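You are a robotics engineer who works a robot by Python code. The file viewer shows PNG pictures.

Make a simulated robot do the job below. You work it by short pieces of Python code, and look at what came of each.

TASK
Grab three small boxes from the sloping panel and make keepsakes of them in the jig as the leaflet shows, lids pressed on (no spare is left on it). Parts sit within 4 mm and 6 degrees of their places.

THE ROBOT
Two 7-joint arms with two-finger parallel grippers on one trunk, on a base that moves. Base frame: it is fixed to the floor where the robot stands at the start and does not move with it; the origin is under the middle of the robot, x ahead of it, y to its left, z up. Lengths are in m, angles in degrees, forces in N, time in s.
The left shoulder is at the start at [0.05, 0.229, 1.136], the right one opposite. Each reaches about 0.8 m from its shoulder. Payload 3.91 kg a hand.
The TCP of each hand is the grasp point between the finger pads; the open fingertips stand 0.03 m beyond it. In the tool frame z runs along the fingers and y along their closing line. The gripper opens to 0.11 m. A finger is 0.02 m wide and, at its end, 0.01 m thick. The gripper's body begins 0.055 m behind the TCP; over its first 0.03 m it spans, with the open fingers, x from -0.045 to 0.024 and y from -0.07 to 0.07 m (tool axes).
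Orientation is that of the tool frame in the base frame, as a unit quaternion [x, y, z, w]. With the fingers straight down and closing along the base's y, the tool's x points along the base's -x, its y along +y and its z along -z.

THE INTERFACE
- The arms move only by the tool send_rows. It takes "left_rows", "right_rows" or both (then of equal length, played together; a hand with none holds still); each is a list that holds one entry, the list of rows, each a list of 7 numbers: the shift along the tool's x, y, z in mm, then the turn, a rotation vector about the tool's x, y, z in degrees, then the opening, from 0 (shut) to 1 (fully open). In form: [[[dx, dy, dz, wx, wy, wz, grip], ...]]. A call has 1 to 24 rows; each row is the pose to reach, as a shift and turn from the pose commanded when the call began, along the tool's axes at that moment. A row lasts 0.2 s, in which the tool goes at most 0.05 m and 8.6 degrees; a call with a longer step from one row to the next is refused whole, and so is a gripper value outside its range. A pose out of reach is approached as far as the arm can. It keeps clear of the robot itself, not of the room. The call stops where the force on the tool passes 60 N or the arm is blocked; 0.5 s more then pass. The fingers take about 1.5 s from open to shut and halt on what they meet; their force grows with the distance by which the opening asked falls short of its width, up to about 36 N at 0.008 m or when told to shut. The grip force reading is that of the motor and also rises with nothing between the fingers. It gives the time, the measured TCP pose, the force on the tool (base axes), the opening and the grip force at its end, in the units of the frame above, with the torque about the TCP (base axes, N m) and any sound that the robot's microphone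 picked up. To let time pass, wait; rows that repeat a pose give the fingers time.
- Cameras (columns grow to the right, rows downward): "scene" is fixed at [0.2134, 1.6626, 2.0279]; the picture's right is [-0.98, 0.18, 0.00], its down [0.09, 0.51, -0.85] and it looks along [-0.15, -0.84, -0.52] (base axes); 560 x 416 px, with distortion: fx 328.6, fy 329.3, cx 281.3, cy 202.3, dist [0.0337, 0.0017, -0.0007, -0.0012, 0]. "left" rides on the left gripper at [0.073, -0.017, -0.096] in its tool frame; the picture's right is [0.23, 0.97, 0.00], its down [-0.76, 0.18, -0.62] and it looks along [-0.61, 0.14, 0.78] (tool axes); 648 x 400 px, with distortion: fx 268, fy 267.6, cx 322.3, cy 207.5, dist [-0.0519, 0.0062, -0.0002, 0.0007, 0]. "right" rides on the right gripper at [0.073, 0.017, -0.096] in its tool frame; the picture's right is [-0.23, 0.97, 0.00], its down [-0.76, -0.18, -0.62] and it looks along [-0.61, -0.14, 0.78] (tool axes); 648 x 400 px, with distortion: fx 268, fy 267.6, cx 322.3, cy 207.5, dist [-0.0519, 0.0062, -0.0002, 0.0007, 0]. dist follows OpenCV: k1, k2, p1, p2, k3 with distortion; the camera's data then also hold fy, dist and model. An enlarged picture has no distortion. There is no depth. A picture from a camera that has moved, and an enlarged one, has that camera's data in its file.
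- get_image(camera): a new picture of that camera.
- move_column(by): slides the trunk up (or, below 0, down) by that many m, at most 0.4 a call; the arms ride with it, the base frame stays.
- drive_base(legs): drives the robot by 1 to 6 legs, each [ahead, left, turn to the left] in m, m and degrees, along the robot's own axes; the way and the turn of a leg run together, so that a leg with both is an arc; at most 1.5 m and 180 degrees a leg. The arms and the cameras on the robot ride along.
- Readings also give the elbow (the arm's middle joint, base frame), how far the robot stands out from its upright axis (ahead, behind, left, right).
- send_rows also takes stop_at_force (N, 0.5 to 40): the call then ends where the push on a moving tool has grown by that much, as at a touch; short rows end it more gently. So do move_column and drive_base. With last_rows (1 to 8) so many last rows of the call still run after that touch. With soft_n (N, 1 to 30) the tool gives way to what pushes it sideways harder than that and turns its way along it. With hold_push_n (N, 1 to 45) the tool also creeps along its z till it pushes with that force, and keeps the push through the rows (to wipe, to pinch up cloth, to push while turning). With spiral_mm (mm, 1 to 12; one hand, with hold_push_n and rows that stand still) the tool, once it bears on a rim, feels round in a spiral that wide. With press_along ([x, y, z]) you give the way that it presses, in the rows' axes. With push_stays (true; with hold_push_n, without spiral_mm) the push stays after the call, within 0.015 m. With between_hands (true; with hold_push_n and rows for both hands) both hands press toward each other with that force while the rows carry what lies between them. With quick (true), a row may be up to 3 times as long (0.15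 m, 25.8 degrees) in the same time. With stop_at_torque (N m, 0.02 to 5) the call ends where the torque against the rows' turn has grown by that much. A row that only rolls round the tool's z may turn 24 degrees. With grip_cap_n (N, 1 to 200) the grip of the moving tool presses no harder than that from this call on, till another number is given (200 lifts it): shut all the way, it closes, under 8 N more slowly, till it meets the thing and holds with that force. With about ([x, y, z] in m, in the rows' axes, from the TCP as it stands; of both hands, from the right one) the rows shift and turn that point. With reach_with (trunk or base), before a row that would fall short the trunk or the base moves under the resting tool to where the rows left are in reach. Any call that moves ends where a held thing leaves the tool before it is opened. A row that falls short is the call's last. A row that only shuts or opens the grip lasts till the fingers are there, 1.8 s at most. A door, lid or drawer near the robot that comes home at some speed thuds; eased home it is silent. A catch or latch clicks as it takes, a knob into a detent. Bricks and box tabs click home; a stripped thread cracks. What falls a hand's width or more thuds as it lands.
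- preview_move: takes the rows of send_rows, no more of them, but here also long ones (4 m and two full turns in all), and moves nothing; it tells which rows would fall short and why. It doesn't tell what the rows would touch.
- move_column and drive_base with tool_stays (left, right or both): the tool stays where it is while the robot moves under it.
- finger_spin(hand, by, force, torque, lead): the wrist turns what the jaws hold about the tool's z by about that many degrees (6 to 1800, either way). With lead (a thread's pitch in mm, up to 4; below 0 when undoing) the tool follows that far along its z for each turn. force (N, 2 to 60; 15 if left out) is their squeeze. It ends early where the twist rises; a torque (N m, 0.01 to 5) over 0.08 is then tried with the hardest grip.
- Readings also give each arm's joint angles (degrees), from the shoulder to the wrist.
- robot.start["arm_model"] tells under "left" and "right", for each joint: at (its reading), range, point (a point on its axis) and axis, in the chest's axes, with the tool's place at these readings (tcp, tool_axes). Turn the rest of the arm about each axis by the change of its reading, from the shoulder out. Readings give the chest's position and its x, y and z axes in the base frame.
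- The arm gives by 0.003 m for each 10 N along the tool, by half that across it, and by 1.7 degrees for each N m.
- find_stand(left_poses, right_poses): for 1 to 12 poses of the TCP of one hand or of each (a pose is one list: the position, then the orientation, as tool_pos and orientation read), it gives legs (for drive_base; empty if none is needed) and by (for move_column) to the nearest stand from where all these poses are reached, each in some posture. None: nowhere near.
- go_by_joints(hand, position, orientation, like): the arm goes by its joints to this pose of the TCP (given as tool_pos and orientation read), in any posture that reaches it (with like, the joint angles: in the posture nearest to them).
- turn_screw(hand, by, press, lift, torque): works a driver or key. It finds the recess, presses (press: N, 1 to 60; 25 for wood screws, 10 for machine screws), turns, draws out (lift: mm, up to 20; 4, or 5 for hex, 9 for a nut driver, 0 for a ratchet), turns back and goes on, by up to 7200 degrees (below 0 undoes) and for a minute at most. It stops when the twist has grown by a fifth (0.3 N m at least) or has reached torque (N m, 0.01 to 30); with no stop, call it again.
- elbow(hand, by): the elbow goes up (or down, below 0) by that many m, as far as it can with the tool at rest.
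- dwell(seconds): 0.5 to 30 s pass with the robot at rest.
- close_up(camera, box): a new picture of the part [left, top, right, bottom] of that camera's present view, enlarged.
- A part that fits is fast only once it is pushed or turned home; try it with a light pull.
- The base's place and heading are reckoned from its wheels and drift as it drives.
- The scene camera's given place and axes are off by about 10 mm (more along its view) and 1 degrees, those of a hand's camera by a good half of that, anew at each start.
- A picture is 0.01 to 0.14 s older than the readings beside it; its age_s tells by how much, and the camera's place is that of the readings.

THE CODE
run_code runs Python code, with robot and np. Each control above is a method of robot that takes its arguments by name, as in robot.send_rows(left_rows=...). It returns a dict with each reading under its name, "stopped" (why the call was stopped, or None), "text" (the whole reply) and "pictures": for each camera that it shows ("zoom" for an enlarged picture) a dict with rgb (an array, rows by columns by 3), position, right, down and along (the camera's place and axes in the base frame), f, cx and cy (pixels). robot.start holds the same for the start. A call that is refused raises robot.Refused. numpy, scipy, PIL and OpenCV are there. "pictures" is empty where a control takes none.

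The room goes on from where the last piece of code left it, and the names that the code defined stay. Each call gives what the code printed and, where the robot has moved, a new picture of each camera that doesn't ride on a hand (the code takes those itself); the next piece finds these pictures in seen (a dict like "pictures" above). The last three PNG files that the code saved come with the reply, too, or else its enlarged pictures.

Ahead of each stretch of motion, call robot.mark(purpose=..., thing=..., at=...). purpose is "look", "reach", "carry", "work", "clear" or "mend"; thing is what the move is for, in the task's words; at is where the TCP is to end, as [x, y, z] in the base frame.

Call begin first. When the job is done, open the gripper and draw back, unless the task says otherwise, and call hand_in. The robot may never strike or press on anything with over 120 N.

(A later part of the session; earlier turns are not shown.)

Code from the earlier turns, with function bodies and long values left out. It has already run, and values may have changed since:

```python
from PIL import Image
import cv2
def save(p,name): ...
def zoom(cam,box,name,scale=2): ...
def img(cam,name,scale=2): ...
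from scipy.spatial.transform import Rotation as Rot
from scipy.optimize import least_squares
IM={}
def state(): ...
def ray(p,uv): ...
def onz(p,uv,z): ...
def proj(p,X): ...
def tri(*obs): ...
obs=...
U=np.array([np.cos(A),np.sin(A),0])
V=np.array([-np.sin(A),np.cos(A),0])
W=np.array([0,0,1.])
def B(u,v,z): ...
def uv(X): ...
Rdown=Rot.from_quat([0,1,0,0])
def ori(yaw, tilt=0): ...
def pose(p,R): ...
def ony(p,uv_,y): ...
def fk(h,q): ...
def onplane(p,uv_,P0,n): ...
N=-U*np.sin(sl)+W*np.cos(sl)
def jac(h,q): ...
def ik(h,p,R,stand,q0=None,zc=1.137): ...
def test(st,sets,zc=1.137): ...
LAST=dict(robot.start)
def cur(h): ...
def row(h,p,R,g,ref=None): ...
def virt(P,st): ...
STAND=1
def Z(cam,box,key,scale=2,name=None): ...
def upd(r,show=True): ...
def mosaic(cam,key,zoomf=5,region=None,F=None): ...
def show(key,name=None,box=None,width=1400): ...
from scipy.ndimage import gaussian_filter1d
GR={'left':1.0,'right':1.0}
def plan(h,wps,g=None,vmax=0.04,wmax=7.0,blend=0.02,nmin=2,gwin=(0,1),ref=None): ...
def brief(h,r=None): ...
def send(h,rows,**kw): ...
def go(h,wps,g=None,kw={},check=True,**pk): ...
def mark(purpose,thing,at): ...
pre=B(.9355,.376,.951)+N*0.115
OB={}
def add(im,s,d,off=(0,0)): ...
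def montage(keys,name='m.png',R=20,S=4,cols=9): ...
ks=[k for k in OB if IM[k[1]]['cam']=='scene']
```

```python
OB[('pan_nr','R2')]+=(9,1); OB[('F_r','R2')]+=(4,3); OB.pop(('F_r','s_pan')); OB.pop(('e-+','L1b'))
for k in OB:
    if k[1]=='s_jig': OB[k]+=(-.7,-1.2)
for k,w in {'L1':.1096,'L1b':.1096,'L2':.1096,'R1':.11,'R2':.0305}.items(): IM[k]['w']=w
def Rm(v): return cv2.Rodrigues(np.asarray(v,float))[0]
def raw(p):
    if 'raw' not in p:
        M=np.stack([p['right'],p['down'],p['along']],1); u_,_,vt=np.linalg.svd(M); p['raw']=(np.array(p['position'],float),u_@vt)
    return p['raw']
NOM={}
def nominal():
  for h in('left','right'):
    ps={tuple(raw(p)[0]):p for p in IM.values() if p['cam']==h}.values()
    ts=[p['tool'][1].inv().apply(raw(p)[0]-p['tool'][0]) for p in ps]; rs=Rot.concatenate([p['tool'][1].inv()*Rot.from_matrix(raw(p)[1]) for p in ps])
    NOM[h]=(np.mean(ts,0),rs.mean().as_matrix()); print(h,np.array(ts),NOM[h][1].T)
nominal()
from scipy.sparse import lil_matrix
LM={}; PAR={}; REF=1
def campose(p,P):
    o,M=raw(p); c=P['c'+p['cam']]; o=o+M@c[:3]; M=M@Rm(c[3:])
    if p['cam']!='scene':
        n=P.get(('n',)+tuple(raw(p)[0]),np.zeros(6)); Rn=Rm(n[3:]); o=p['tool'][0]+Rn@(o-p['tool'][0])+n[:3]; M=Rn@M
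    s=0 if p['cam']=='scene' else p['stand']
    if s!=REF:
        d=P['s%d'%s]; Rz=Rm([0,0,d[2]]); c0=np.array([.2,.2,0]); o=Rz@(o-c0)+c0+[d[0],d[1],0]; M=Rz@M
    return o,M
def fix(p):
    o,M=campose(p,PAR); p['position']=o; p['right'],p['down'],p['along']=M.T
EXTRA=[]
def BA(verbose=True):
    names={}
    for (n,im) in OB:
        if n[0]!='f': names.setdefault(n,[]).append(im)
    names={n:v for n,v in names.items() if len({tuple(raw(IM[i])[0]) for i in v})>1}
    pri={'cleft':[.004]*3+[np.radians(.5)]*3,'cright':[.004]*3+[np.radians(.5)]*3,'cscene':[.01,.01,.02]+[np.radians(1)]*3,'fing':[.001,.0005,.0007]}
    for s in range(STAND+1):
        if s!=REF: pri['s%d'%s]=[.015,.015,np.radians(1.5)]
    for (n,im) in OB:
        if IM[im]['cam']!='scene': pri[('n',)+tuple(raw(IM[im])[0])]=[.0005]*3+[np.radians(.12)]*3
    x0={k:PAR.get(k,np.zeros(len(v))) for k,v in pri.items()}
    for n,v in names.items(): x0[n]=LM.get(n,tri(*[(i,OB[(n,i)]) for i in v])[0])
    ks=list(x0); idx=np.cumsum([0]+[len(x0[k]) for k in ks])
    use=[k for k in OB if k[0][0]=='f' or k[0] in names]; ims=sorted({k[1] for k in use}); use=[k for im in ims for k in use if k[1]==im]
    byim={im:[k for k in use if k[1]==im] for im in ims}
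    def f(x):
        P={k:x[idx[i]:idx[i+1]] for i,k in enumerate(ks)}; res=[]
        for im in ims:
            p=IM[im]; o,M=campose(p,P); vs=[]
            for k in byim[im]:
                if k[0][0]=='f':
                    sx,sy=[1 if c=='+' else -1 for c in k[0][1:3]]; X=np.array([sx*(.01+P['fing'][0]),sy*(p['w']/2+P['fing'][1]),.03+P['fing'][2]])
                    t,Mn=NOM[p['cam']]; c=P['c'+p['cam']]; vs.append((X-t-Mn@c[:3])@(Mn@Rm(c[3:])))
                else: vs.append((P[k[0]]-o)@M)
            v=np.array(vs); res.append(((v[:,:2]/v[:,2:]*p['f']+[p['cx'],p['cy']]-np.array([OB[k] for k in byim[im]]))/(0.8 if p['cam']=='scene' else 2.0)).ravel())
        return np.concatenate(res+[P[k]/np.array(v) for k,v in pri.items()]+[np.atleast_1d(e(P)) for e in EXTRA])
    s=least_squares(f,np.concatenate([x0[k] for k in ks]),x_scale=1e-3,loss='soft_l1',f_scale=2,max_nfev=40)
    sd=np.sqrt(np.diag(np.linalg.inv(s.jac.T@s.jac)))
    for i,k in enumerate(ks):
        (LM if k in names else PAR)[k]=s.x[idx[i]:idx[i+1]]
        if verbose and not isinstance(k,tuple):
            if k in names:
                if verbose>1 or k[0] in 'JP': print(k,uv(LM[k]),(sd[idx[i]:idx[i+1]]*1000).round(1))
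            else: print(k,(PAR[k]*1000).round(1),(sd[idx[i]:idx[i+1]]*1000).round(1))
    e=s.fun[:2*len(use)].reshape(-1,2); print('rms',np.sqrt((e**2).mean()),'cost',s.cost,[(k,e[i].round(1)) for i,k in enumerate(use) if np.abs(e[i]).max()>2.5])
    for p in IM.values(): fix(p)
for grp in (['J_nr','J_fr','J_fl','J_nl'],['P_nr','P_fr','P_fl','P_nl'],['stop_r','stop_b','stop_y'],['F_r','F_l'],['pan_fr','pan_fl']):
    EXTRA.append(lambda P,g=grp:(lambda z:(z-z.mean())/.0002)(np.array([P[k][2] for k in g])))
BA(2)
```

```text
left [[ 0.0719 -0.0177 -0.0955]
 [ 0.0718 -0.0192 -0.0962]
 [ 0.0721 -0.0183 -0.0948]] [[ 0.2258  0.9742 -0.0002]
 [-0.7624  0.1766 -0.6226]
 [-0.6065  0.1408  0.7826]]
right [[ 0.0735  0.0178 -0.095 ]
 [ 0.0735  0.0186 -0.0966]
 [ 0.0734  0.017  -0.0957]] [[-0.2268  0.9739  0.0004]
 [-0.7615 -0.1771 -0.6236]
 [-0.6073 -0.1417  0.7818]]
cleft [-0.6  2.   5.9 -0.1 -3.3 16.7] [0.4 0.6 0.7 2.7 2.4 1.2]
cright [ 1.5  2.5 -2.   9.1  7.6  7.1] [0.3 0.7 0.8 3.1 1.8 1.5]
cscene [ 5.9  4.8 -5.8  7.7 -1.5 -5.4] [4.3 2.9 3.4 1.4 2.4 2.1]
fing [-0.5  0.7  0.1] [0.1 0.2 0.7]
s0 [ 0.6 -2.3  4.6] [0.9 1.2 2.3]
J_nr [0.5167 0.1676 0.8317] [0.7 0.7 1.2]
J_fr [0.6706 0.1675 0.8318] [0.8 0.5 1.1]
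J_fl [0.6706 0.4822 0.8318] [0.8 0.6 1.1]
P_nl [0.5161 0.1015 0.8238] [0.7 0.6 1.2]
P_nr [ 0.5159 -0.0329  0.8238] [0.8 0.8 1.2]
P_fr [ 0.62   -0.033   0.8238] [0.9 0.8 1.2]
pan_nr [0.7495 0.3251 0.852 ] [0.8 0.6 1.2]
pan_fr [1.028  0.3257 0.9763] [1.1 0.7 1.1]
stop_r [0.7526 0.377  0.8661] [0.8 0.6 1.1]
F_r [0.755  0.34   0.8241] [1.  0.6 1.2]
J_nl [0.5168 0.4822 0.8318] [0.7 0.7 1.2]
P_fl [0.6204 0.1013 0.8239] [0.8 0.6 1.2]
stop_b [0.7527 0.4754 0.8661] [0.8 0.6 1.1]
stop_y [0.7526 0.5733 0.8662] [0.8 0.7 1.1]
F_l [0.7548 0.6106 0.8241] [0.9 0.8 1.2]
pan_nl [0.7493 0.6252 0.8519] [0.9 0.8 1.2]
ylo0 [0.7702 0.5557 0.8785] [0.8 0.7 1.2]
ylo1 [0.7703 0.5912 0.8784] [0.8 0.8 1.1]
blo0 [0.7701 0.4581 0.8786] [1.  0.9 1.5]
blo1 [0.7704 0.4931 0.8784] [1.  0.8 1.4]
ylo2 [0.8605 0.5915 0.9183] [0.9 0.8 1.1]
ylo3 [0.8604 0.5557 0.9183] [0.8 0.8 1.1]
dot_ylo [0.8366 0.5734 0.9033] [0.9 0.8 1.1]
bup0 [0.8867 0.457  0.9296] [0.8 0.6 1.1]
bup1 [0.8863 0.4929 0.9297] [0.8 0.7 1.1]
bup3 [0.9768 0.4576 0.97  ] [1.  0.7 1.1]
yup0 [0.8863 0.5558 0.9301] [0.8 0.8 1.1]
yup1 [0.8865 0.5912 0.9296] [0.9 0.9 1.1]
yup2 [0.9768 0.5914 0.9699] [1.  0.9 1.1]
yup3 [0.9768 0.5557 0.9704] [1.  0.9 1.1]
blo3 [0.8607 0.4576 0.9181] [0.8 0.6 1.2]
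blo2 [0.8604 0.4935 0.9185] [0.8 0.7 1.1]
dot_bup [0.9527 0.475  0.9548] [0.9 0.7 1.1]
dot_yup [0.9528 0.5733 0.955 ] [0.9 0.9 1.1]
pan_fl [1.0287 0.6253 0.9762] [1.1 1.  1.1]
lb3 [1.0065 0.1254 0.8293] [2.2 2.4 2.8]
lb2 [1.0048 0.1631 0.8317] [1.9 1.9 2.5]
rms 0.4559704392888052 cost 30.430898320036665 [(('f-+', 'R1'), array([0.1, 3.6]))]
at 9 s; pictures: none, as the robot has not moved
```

```python
def rect(key,O,ex,ey,xr,yr,s=6,name=None,grid=10,gamma=.8,ret=False):
    p=IM[key]; xs=np.arange(xr[0],xr[1],1/s); ys=np.arange(yr[0],yr[1],1/s)
    X=O+xs[None,:,None]*ex/1000+ys[:,None,None]*ey/1000; m=proj(p,X).astype(np.float32)
    im=cv2.remap(p['rgb'],m[...,0],m[...,1],cv2.INTER_CUBIC); im=(255*(im/255.)**gamma).astype(np.uint8)
    if grid:
        for x in range(int(np.ceil(xr[0]/grid)*grid),int(xr[1]),grid):
            for y in range(int(np.ceil(yr[0]/grid)*grid),int(yr[1]),grid): cv2.drawMarker(im,(int((x-xr[0])*s),int((y-yr[0])*s)),(0,255,0),cv2.MARKER_CROSS,5 if x and y else 11,1)
            cv2.putText(im,str(x),(int((x-xr[0])*s)-8,12),0,.38,(255,0,255),1)
        for y in range(int(np.ceil(yr[0]/grid)*grid),int(yr[1]),grid): cv2.putText(im,str(y),(0,int((y-yr[0])*s)+4),0,.38,(255,0,255),1)
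    if name: Image.fromarray(im).save(name)
    return im
sl=np.radians(24); N=-U*np.sin(sl)+W*np.cos(sl); S=U*np.cos(sl)+W*np.sin(sl)
TOP=np.mean([LM['yup%d'%i] for i in range(4)],0)
Pr=np.array([onplane('L2',OB[('rup%d'%i,'L2')],TOP,N) for i in range(4)]); print(uv(Pr),uv(Pr.mean(0)),'h',(TOP-LM['pan_fl'])@N,(TOP-LM['pan_nr'])@N)
RB=Pr.mean(0)
Image.fromarray(np.vstack([rect('L2',RB,-S,V,(-110,110),(-45,45)),rect('S2',RB,-S,V,(-110,110),(-45,45))])).save('a.png')
JC=np.mean([LM[k] for k in('J_nr','J_fr','J_fl','J_nl')],0); print(uv(JC))
Image.fromarray(np.vstack([rect(k,JC+W*.004,V,U,(-170,170),(-85,85),s=4) for k in('L1','l_jig')])).save('b.png')
print({k[1:]:(v*1000).round(1) for k,v in PAR.items() if isinstance(k,tuple)}.values())
print(uv(raw(IM['R2'])[0]-raw(IM['R1'])[0]), uv(B(.573,.025,.99)-IM['R1']['tool'][0]), uv(IM['R2']['tool'][0]-IM['R1']['tool'][0]))
print('rail',(tri(('L2',(1536,1065)),('S2',(185/1.39303,462/1.39303)))[0]-LM['pan_fr'])@N,(tri(('L2',(1843,1118)),('S2',(162/1.39303,553/1.39303)))[0]-LM['pan_fr'])@N)
```

```text
[[0.8866 0.3594 0.93  ]
 [0.8861 0.3943 0.9297]
 [0.9765 0.3948 0.97  ]
 [0.9764 0.3592 0.9699]] [0.9314 0.3769 0.9499] h 0.015525828221332371 0.015462515601318158
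[0.5937 0.3249 0.8318]
dict_values([array([ 0.1, -0.1,  0.1, -0.5, -0.8, -0.5]), array([-0.1,  0.1,  0. ,  0.6,  1.1,  0.2]), array([-0.3,  0.1, -0. , -0. ,  1.5,  1.2]), array([ 0.1, -0.1, -0.1, -0.8, -0.4,  0.1]), array([ 0. ,  0.1, -0.1,  0.3, -0.1, -0.5]), array([ 0.1, -0.1,  0.2,  2.7, -0.1, -1.6])])
[-0.0899 -0.2934 -0.0745] [-0.0911 -0.2928 -0.0749] [-0.0902 -0.2908 -0.074 ]
rail 0.002616219283534673 0.003212222913524991
at 9 s; pictures: a.png, b.png
```

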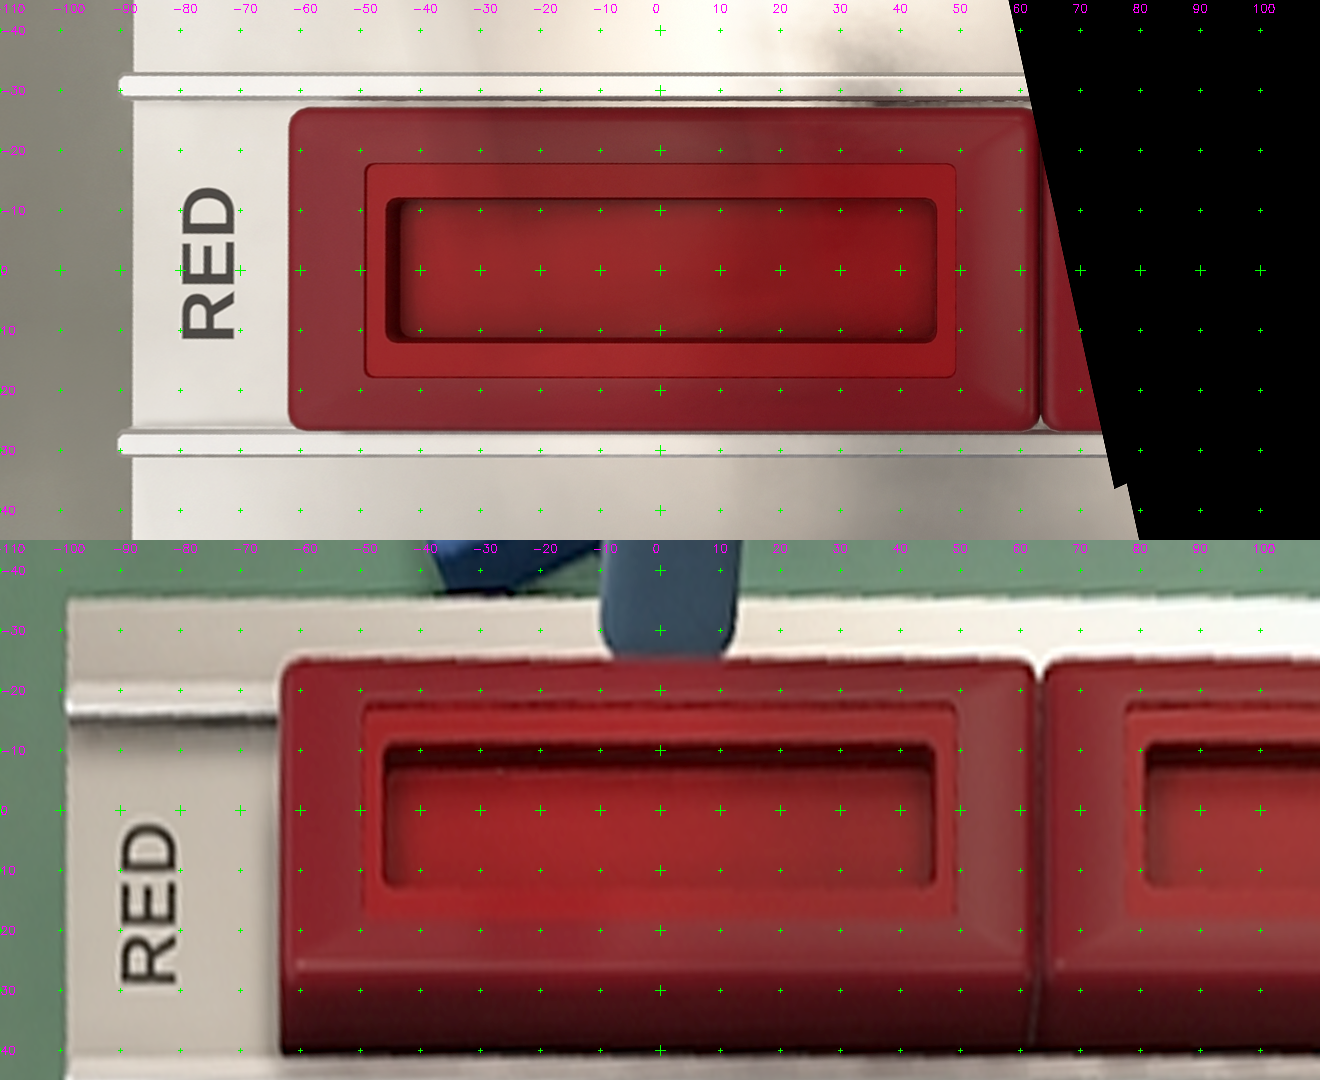

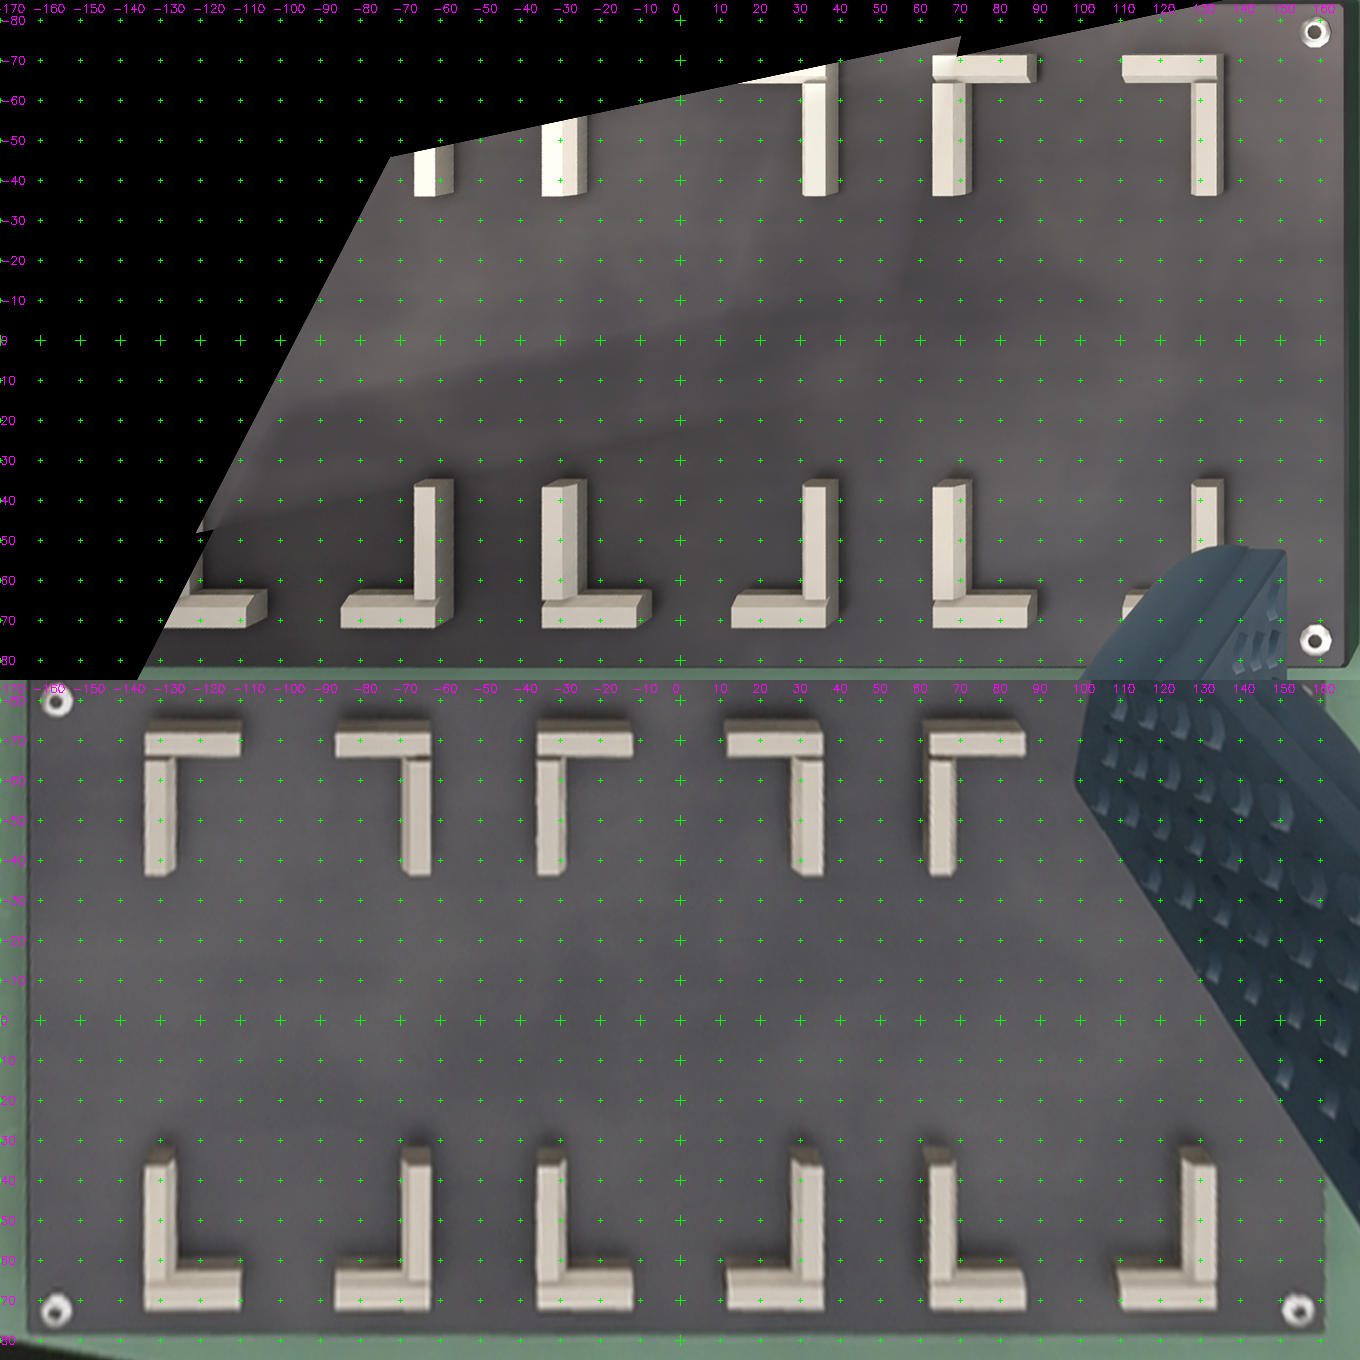

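```python
for h,sg in(('left',1),('right',-1)):
    a=np.radians(13.1); t=np.radians(38.54); rad=np.array([np.cos(a),-sg*np.sin(a),0])
    al=-rad*np.sin(t)+W*np.cos(t); ri=np.array([sg*np.sin(a),np.cos(a),0]); NOM[h]=(rad*.075-W*.0958,np.stack([ri,np.cross(al,ri),al],1))
BA(1)
def camtool(h):
    p=dict(robot.get_image(camera=h)['pictures'][h]); o,M=raw(p); R=M@NOM[h][1].T; return o-R@NOM[h][0],Rot.from_matrix(R)
POSE={h:camtool(h) for h in('left','right')}
def cur(h): return POSE[h]
def ytr(R): return ((R*Rdown.inv()).as_euler('ZYX',degrees=True)*[1,-1,1])
def upd(r,show=True):
    LAST.update({k:v for k,v in r.items() if k not in('pictures',)})
    for h in POSE: POSE[h]=camtool(h)
    if show: print(r['text'])
    return r
def brief(h,r=None):
    r=r or LAST; p,R=cur(h)
    print(h,'t',r['time_s'],'uvz',uv(p),'ytr',ytr(R).round(2),'| read',uv(r[h+'_tool_pos']),ytr(Rot.from_quat(r[h+'_orientation'])).round(2),'\n    F',uv(r[h+'_force']).round(1),'T',uv(r[h+'_torque']).round(2),'w',r[h+'_grip_width'],'gf',r[h+'_grasp_force'],'q',r[h+'_joint angles'],'chest',r['chest position'][2],'stopped',r['stopped'])
    known=set(robot.start.keys())
    for l in r['text'].split('\n'):
        if l.split(':')[0] not in known and 'joints allow' not in l: print('   >>',l)
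TOP=np.mean([LM['yup%d'%i] for i in range(4)],0)
RB=np.mean([onplane('L2',OB[('rup%d'%i,'L2')],TOP,N) for i in range(4)],0); BB=(LM['bup1']+LM['bup3'])/2; YB=TOP
JC=np.mean([LM[k] for k in('J_nr','J_fr','J_fl','J_nl')],0)
d=LM['J_fl']+LM['J_nl']-LM['J_fr']-LM['J_nr']; JY=np.degrees(np.arctan2(-d[0],d[1])); print(uv(RB),uv(BB),uv(YB),uv(JC),JY)
brief('left')
tgt=RB+N*0.0208
mark('reach','red small box',tgt)
go('left',[(RB+N*.06,ori(JY,24)),(tgt,ori(JY,24))],g=0.072/0.11,vmax=0.025); print(uv(tgt))
Z('left',[130,0,520,260],'v1'); Z('scene',[50,270,130,330],'v2')
```

```text
cleft [-2.6  2.3  6.5 -1.  -1.6 17.9] [0.4 0.6 0.7 2.7 2.4 1.2]
cright [ 2.4  1.6 -2.4  5.6  5.4  8.1] [0.3 0.7 0.8 3.1 1.9 1.5]
cscene [ 3.   4.7 -4.   7.7 -0.4 -4.8] [4.3 2.9 3.4 1.4 2.4 2.1]
fing [-0.5  0.7 -0.1] [0.1 0.2 0.7]
s0 [ 0.5 -1.4  3.9] [0.9 1.2 2.3]
J_nr [0.517  0.1678 0.8324] [0.7 0.7 1.2]
J_fr [0.6707 0.1674 0.8325] [0.8 0.5 1.1]
J_fl [0.6714 0.4816 0.8324] [0.8 0.6 1.1]
P_nl [0.5164 0.1019 0.8247] [0.7 0.6 1.2]
P_nr [ 0.5159 -0.0321  0.8247] [0.8 0.8 1.2]
P_fr [ 0.6197 -0.0326  0.8247] [0.9 0.8 1.2]
J_nl [0.5179 0.4818 0.8325] [0.7 0.7 1.2]
P_fl [0.6204 0.1016 0.8248] [0.8 0.6 1.2]
rms 0.46777766368180285 cost 32.73817162827531 [(('f-+', 'R1'), array([0.3, 3.1]))]
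[0.9319 0.3759 0.9505] [0.9321 0.4741 0.9504] [0.9322 0.5725 0.9506] [0.5943 0.3247 0.8324] 10.857835292720807
left t 9.4 uvz [0.8883 0.3752 1.0552] ytr [11.22 24.75 -0.13] | read [0.8872 0.3764 1.0561] [11.19 24.93 -0.12] 
    F [0.3 0.5 0.1] T [ 0.02  0.01 -0.02] w 0.1096 gf 0.1 q [95.3, 20.8, -81.0, 68.7, 72.2, -85.1, 47.6] chest 1.1357 stopped None
left t 11.2 uvz [0.9214 0.3772 0.9702] ytr [10.5  24.14  0.21] | read [0.9213 0.3766 0.9695] [10.54 24.01  0.11] 
    F [-0.2 -0.7 -0.2] T [ 0.05 -0.03  0.  ] w 0.0716 gf 0.1 q [87.2, 16.5, -82.5, 57.9, 68.0, -76.1, 42.4] chest 1.1357 stopped None
[0.9234 0.3759 0.9695]
at 11 s; pictures: scene, v1.png, v2.png
```

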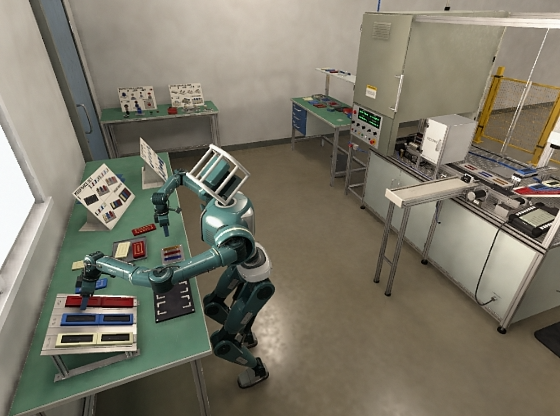

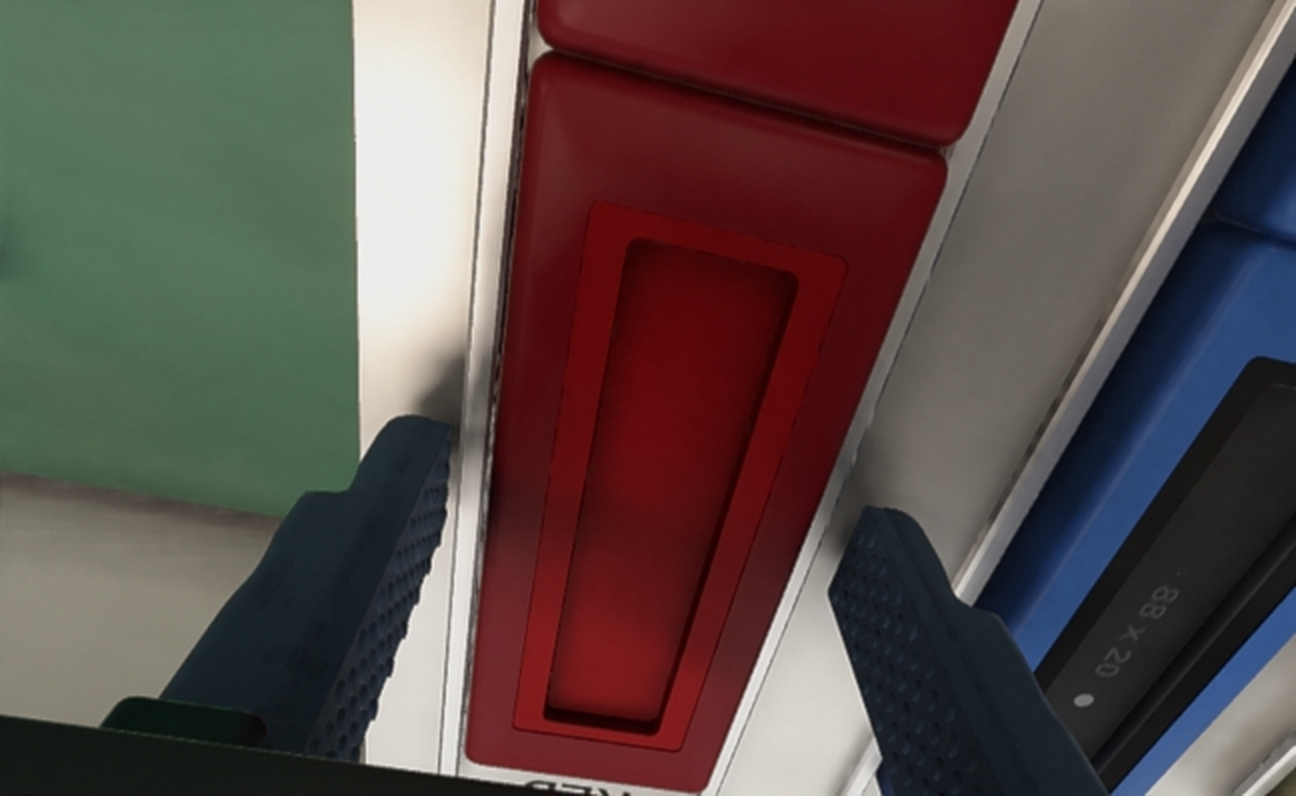

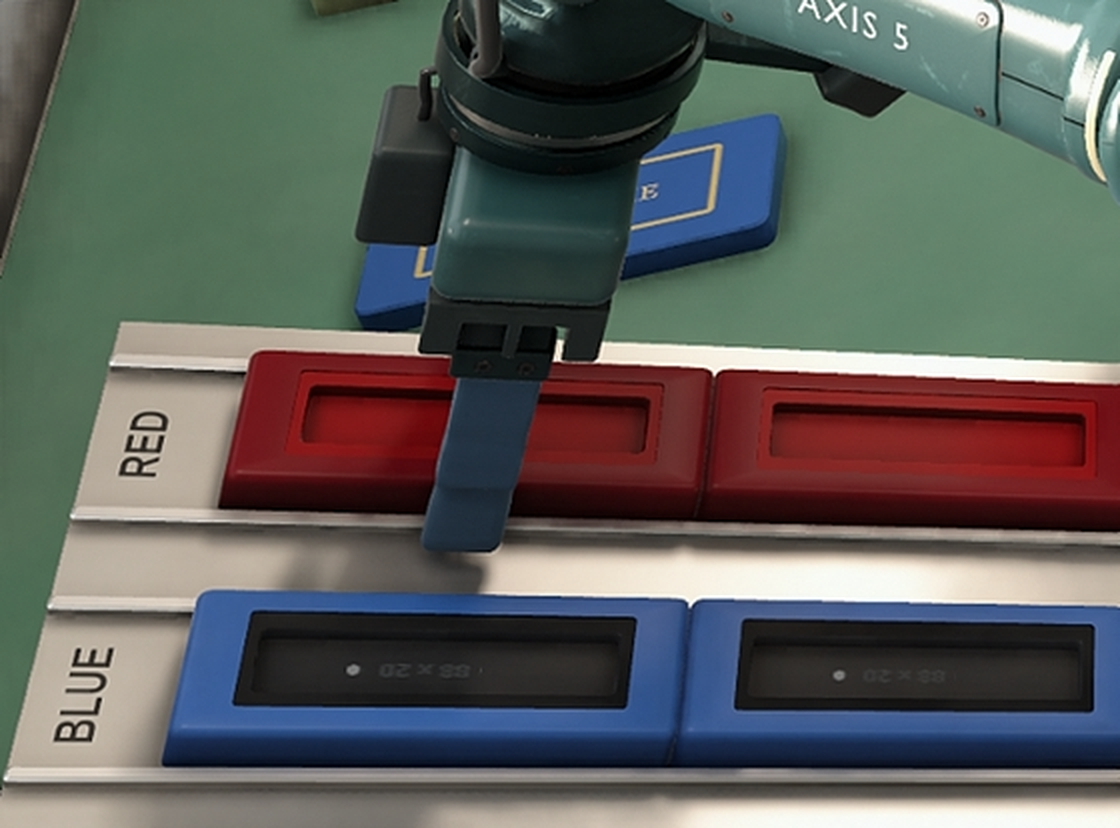

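```python
from scipy.ndimage import map_coordinates
def meas(h):
    a=camtool(h); b=(np.array(LAST[h+'_tool_pos']),Rot.from_quat(LAST[h+'_orientation']))
    return (a[0]+b[0])/2,Rot.concatenate([a[1],b[1]]).mean()
def mixp(a,b,w): return a[0]+(b[0]-a[0])*w,a[1]*Rot.from_rotvec((a[1].inv()*b[1]).as_rotvec()*w)
def upd(r,show=True,hands=('left','right')):
    LAST.update({k:v for k,v in r.items() if k not in('pictures',)})
    for h in hands: POSE[h]=meas(h)
    if show: print(r['text'])
    return r
def send(h,rows,**kw):
    p0,R0=cur(h); r=upd(robot.send_rows(**{h+'_rows':[rows]},**kw),False,(h,)); GR[h]=rows[-1][6]
    pred=(p0+R0.apply(np.array(rows[-1][:3])/1000),R0*Rot.from_rotvec(rows[-1][3:6],degrees=True))
    d=uv(POSE[h][0]-pred[0])*1000; print('meas-pred',d.round(1),(ytr(POSE[h][1])-ytr(pred[1])).round(2))
    if r['stopped'] is None and np.linalg.norm(d)<2 and not({'hold_push_n','soft_n'}&set(kw)): POSE[h]=mixp(pred,POSE[h],.5)
    brief(h,r); return r
for h in POSE: POSE[h]=meas(h)
def toolcam(p):
    t,Mn=NOM[p['cam']]; c=PAR['c'+p['cam']]; M=Mn@Rm(c[3:]); q=dict(p); q['position']=t+Mn@c[:3]; q['right'],q['down'],q['along']=M.T; return q
def rectmodel(L,Wd,z=0,m=4,sides='nflr',pol=0):
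    a,b=L/2,Wd/2; d={'n':((-a,-b+m,z),(-a,b-m,z)),'f':((a,b-m,z),(a,-b+m,z)),'l':((-a+m,b,z),(a-m,b,z)),'r':((a-m,-b,z),(-a+m,-b,z))}
    return [(np.array(d[s][0])/1000,np.array(d[s][1])/1000,pol) for s in sides]
def edgefit(views,pos,R,sig=(5,5,2,2,2,5),radii=(2.5,1.2,.8),name=None,thr=1.0,step=.002,width=1300):
    # views: list of (picture, segments); pose in the pictures' frame; corrections along the object's axes
    x=np.zeros(6); sig=np.array(sig,float)*([.001]*3+[np.pi/180]*3); R0=R.as_matrix()
    T=lambda x,X:pos+R0@x[:3]+X@(R0@Rm(x[3:])).T
    vs=[]
    for p,segs in views:
        X=[];D=[];PO=[]
        for a,b,pol in segs:
            n=max(3,int(np.linalg.norm(b-a)/step))
            for t in np.linspace(0,1,n): X.append(a+(b-a)*t); D.append((b-a)/np.linalg.norm(b-a)); PO.append(pol)
        vs.append((p,np.array(X),np.array(D),cv2.GaussianBlur(p['rgb'].astype(np.float32),(0,0),1.2),np.array(PO)))
    for rad in radii:
        F=[]
        for p,X,D,im,PO in vs:
            Xw=T(x,X); m=proj(p,Xw); t=proj(p,T(x,X+D*.001))-m; t/=np.linalg.norm(t,axis=1)[:,None]; n=np.c_[-t[:,1],t[:,0]]
            n*=np.sign(((m-proj(p,T(x,X*[0,0,1])))*n).sum(1))[:,None]
            sc=p['f']/((Xw-p['position'])@p['along'])/1000; s=np.linspace(-rad,rad,61)
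            pts=m[:,None]+n[:,None]*(s[None]*sc[:,None])[...,None]
            pr=np.stack([map_coordinates(im[...,c],[pts[...,1],pts[...,0]],order=1,cval=np.nan) for c in range(3)],-1)
            gr=np.gradient(pr,axis=1)/((s[1]-s[0])*sc)[:,None,None]; g=np.linalg.norm(gr,axis=2); g=np.where((gr.sum(2)*PO[:,None])>=0,g,0*g)
            ok=np.isfinite(g).all(1); g=gaussian_filter1d(np.nan_to_num(g),1.5,axis=1); j=g.argmax(1); ok&=(j>1)&(j<59)&(g.max(1)>thr)
            F.append((p,X[ok],n[ok],pts[np.arange(len(j)),j][ok],sc[ok]))
        def f(x): return np.concatenate([((proj(p,T(x,X))-e)*n).sum(1)/sc/.15 for p,X,n,e,sc in F])
        w=np.ones(len(f(x)))
        for it in range(6):
            x=least_squares(lambda x:np.r_[f(x)*w*.4,x/sig],x,x_scale=1e-3).x; w=1/np.sqrt(1+f(x)**2)
    if name:
        outs=[]
        for (p,X,n,e,sc),(_,segs) in zip(F,views):
            im=p['rgb'].copy(); al=[]
            for a,b,_ in segs:
                m=proj(p,T(x,np.array([a,b]))); al+=list(m); cv2.line(im,tuple((m[0]*16).astype(int)),tuple((m[1]*16).astype(int)),(0,255,0),1,cv2.LINE_AA,4)
            for q in e: cv2.circle(im,tuple(q.round().astype(int)),1,(255,0,255),-1)
            al=np.array(al); lo=np.maximum(al.min(0)-120,0).astype(int); hi=(al.max(0)+120).astype(int); im=im[lo[1]:hi[1],lo[0]:hi[0]]
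            outs.append(cv2.resize(im,(int(im.shape[1]*600/im.shape[0]),600),interpolation=cv2.INTER_AREA))
        Image.fromarray(np.hstack(outs)).save(name)
    r=f(x); print('  fit n',len(r),'inl',int((abs(r)<2).sum()),'med mm',round(np.median(abs(r))*.15,3),'corr',(x[:3]*1000).round(2),np.degrees(x[3:]).round(2))
    return pos+R0@x[:3],Rot.from_matrix(R0@Rm(x[3:]))
INL=rectmodel(98.5,35.3)
def rel(h,p,R):
    p0,R0=cur(h); return R0.inv().apply(p-p0),R0.inv()*R
def obj(yaw,tilt=0): return ori(yaw,tilt)*Rdown.inv()
def pr(n,P): print(n,(P[0]*1000).round(2),(Rdown*P[1]).as_rotvec(degrees=True).round(2))
P=rel('left',RB,obj(JY,24)); pr('pred',P)
P=edgefit([(toolcam(IM['v1']),INL)],*P,name='a.png',radii=(2,1,.7)); pr('fit',P)
```

```text
pred [-1.73 -1.   21.98] [-0.02  0.07  0.31]
  fit n 104 inl 87 med mm 0.079 corr [-0.36 -0.67  0.13] [ 0.11 -0.46 -0.29]
fit [-1.38 -1.67 21.84] [ 0.1  -0.38  0.02]
at 11 s; pictures: a.png
```

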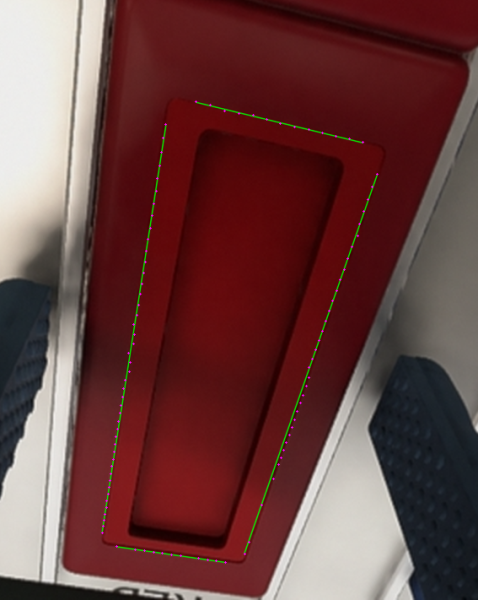

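```python
sh=[-1.3,-1.5,1.2,0,0,0]
send('left',[sh+[0.066/.11],sh+[0.060/.11],sh+[0.0]],grip_cap_n=22)
Z('left',[130,0,520,260],'v1')
P=edgefit([(toolcam(IM['v1']),INL)],np.array([0,0,.0206]),Rdown.inv(),name='a.png',radii=(2,1,.7)); pr('fit',P)
```

```text
meas-pred [ 1.   0.2 -0. ] [ 0.08 -0.01 -0.05]
left t 12.3 uvz [0.9235 0.3755 0.9693] ytr [10.56 24.07  0.13] | read [0.9238 0.3756 0.9693] [10.54 24.01  0.11] 
    F [ 0.2  0.2 -0.7] T [ 0.02 -0.   -0.01] w 0.0544 gf 20.3 q [87.1, 15.8, -82.4, 56.8, 68.0, -76.0, 42.0] chest 1.1357 stopped None
   >> left_mean force: [-0.35, 0.09, 0.33]
   >> right_mean force: [-0.12, 0.32, 0.06]
  fit n 114 inl 71 med mm 0.154 corr [ 0.32 -0.32  0.37] [ 0.72 -0.45  0.07]
fit [-0.32 -0.32 20.23] [ 0.72 -0.45  0.07]
at 12 s; pictures: scene, v1.png, a.png
```

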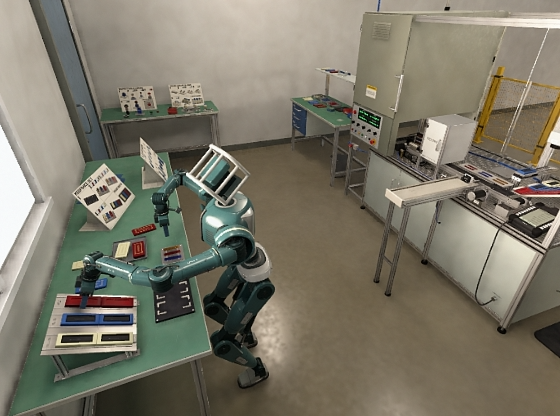

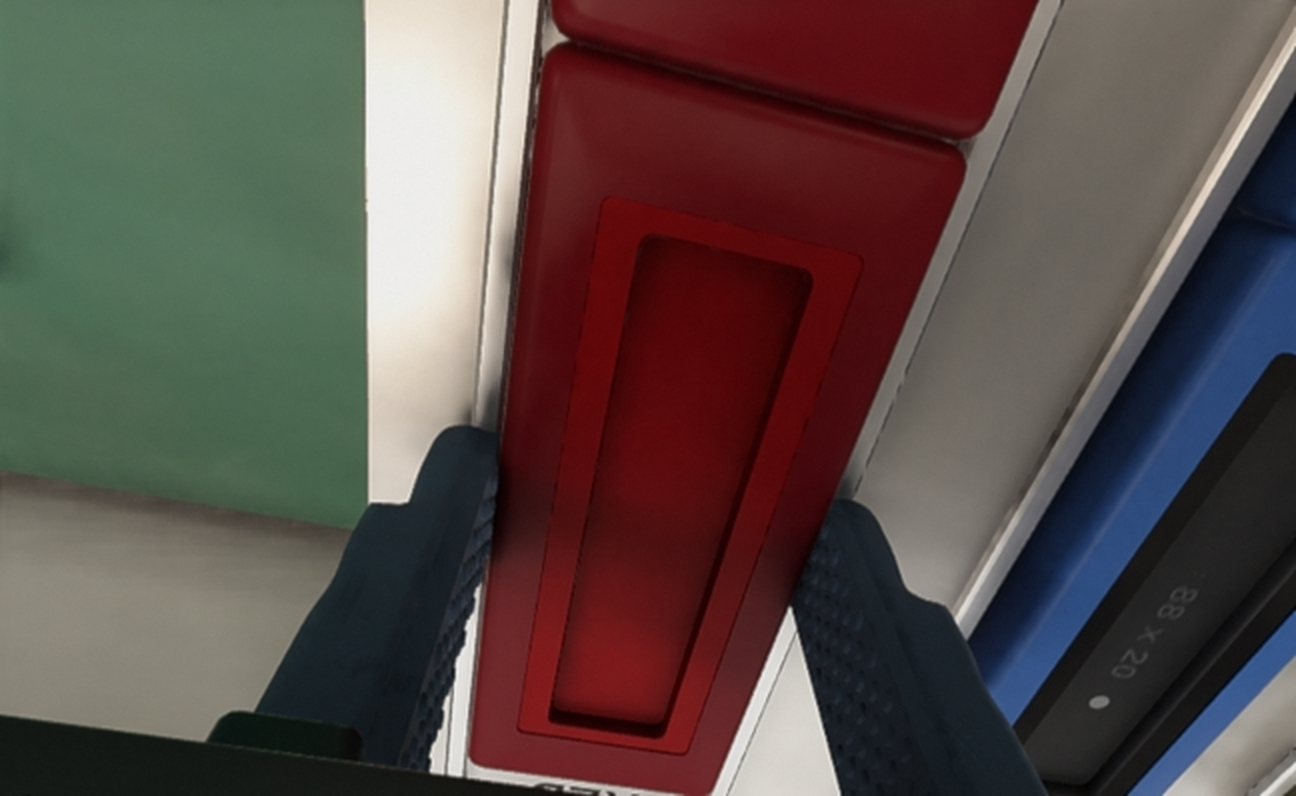

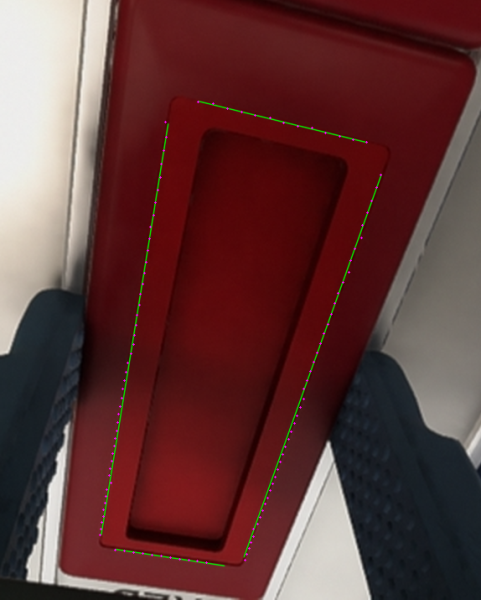

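```python
JR=obj(JY); JU,JV=JR.apply([1,0,0]),JR.apply([0,1,0]); PITCH=0.0982
ZP=JC[2]-0.0015
SLOT={c:np.r_[(JC+JV*PITCH*i)[:2],ZP+0.0155] for c,i in(('red',-1),('blue',0),('yellow',1))}
seat=SLOT['red']+W*0.0205
mark('carry','red small box',seat)
r=send('left',[[-.3,0,-4,0,0,0,0],[-.6,0,-9,0,0,0,0]],stop_at_force=10)
assert r['stopped'] is None
p0,R0=cur('left')
go('left',[(p0+N*.05,R0),(seat+W*.075,ori(JY)),(seat+W*.018,ori(JY))],blend=.04)
mosaic('left','L3',zoomf=4,region=(60,0,648,280)); print(show('L3')); Z('right',[420,0,648,190],'v2'); Z('scene',[145,250,205,325],'v3')
```

```text
meas-pred [ 0.5 -0.1  0.3] [-0.1   0.01  0.01]
left t 13.1 uvz [0.9206 0.3754 0.9779] ytr [10.51 24.07  0.14] | read [0.9206 0.3757 0.9782] [10.41 24.01  0.13] 
    F [ 0.2  0.2 -1. ] T [-0.03  0.01 -0.02] w 0.0544 gf 19.9 q [89.1, 16.3, -84.4, 57.8, 70.2, -76.1, 42.7] chest 1.1349 stopped None
meas-pred [ 2.  -1.5 -3.5] [0.19 0.15 0.23]
left t 16.1 uvz [0.596  0.2249 0.8814] ytr [11.05  0.15  0.23] | read [0.5962 0.2259 0.8814] [11.02  0.15  0.33] 
    F [ 0.  -0.3  0. ] T [0.01 0.04 0.01] w 0.0544 gf 20.3 q [77.3, 9.8, -89.6, 105.1, 77.3, -91.7, 95.4] chest 1.1364 stopped None
0.5428460643660333
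at 16 s; pictures: scene, L3.png, v2.png, v3.png
```

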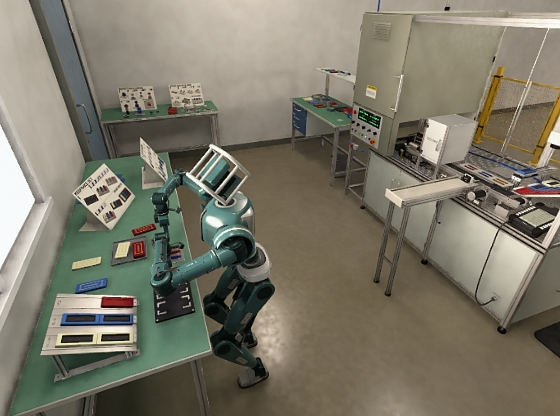

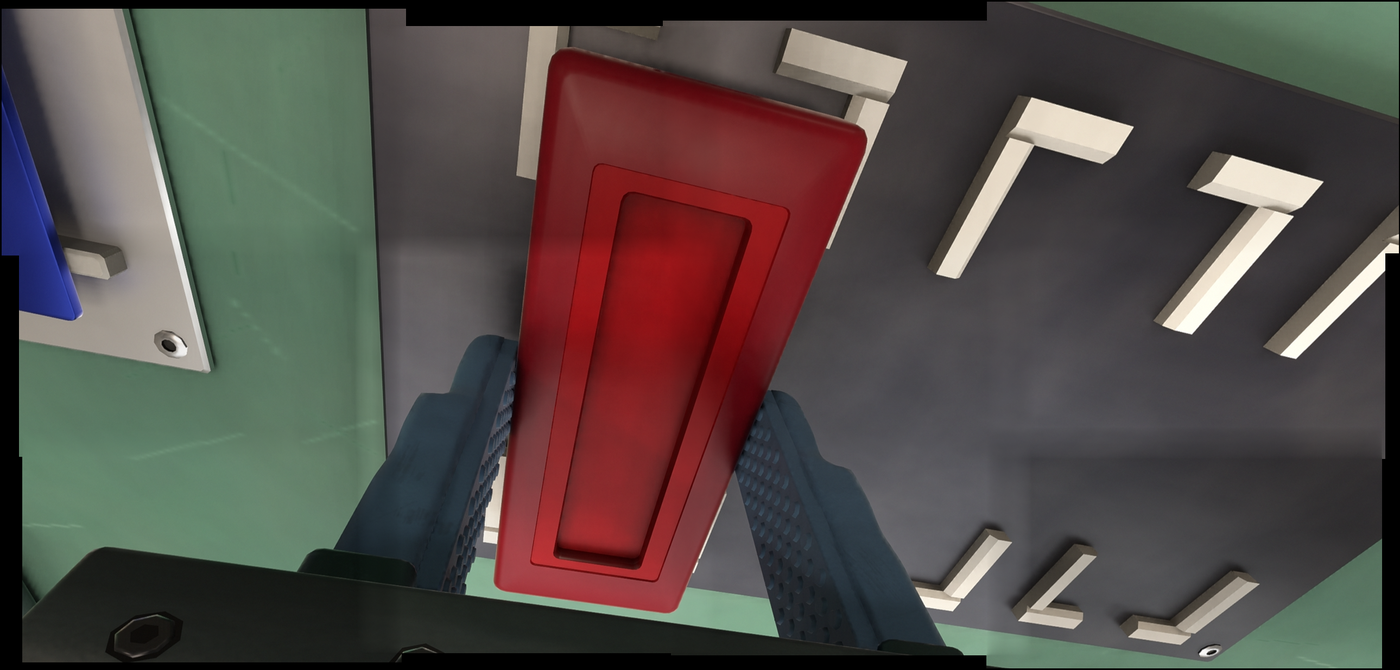

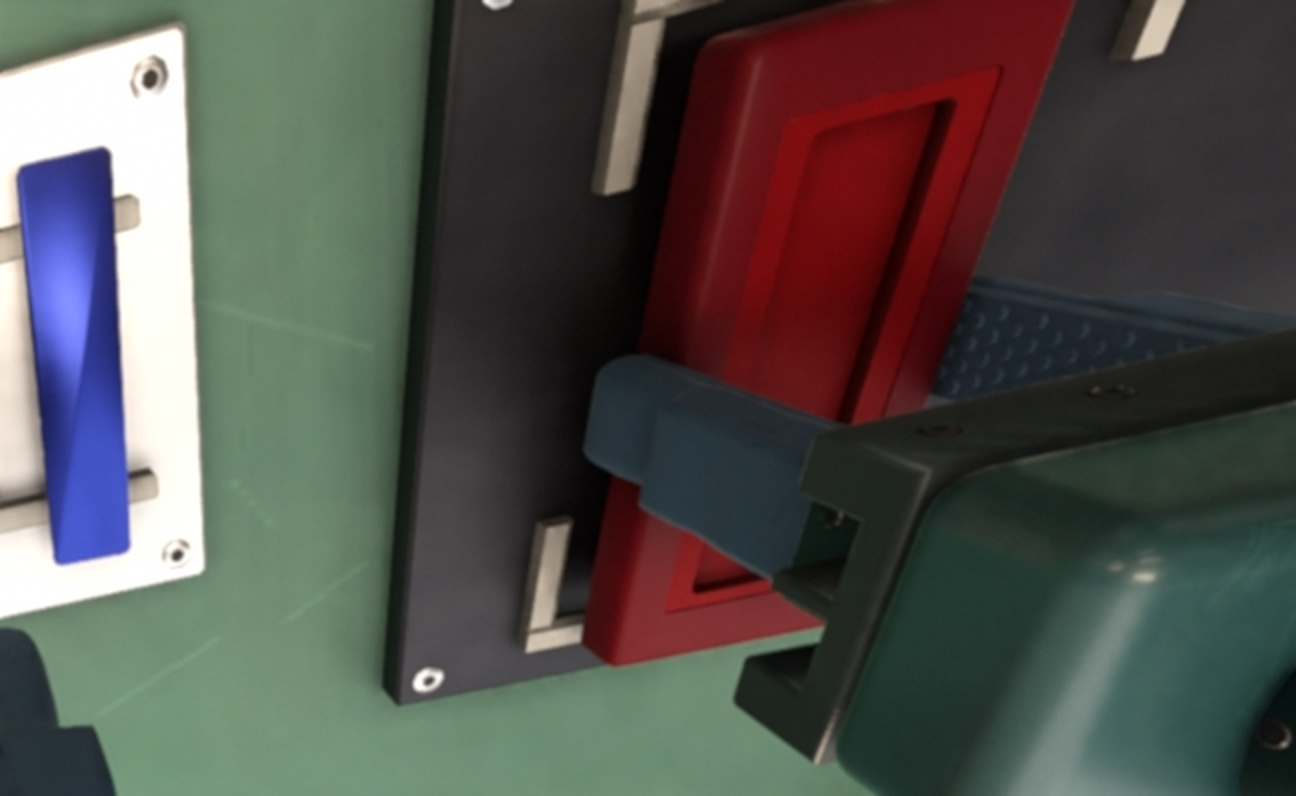

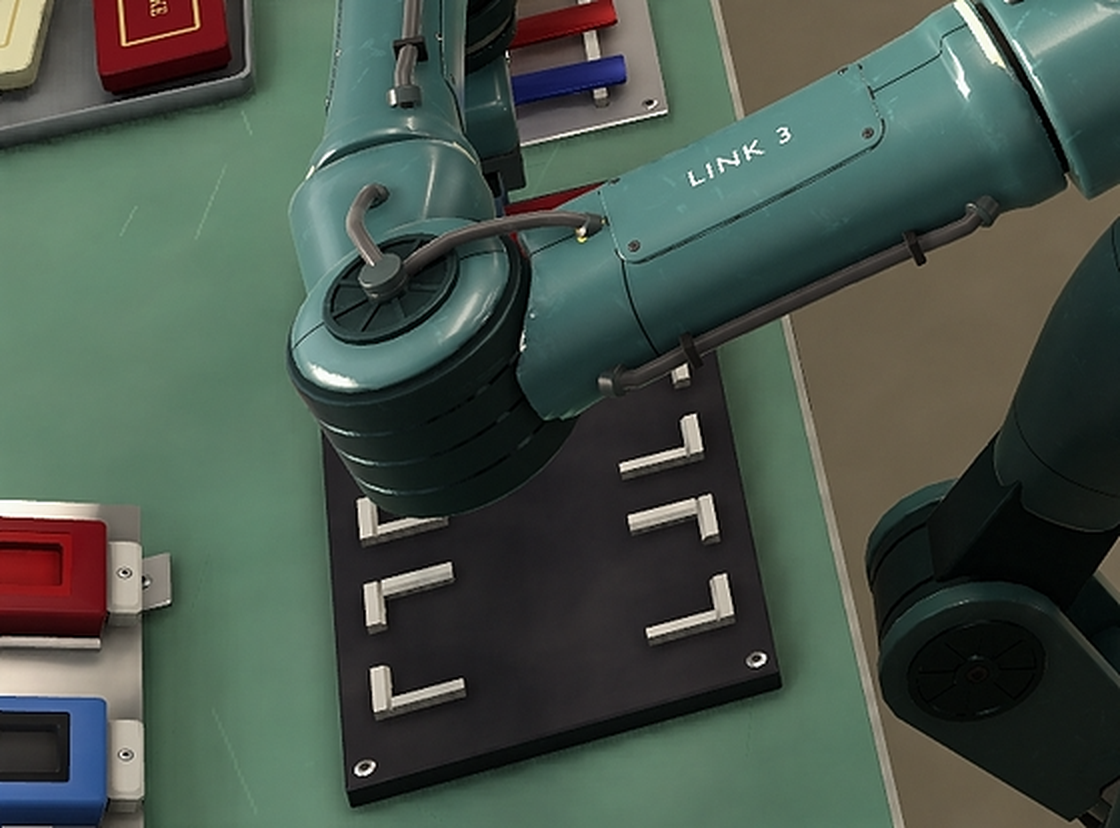

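```python
add('L3',0.542846,{'P_fl':(169,345),'J_fl':(1211,651.5)})
montage([('P_fl','L3'),('J_fl','L3')],'m.png',cols=2)
fix(IM['L3']); print([ (proj('L3',LM[k])-OB[(k,'L3')]).round(1) for k in('P_fl','J_fl')])
for px in [(791,28),(907,61),(1019,95),(1134,126),(1213,151),(1324,181),(1018,621),(1079,628.5),(1130,637),(1190,644.5)]:
    print((JR.inv().apply(onz('L3',(np.array(px)+.5)/0.542846-.5,JC[2]+.0035)-JC)*1000).round(1))
POC=rectmodel(92,24)
P=edgefit([(toolcam(IM['L3']),INL)],np.array([0,0,.0206]),Rdown.inv(),name='a.png',radii=(2,1,.7)); pr('fit',P)
rect('L3',JC+W*.0035,JV,JU,(-170,170),(-85,85),s=4,name='b.png');
fix(IM['v2']); p0,R0=cur('left'); Pw=(p0+R0.apply(P[0]),R0*P[1]); print(uv(Pw[0]))
Pw=edgefit([(IM['L3'],INL),(IM['v2'],INL)],*Pw,name='c.png',radii=(2,1,.7)); print(uv(Pw[0]),ytr(Pw[1]*Rdown),uv(SLOT['red']))
```

```text
[array([-3.4,  3.9]), array([-5. ,  3.9])]
[-72.  -87.4   3.5]
[-72.2 -63.8   3.5]
[-72.1 -39.4   3.5]
[-72.5 -13.3   3.5]
[-72.3   6.3   3.5]
[-72.8  34.4   3.5]
[70.8 62.8  3.5]
[70.  88.4  3.5]
[ 70.5 111.4   3.5]
[ 69.7 138.2   3.5]
  fit n 116 inl 102 med mm 0.087 corr [-0.3  -0.42  1.96] [1.07 0.83 0.3 ]
fit [ 0.3  -0.42 18.64] [1.07 0.83 0.3 ]
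[0.5958 0.2246 0.8628]
  fit n 201 inl 174 med mm 0.105 corr [-0.   -0.96 -0.12] [-1.76 -0.5  -0.04]
[0.5958 0.2236 0.8626] [11.316  -0.1736 -0.4616] [0.594  0.2265 0.8464]
at 16 s; pictures: a.png, b.png, c.png
```

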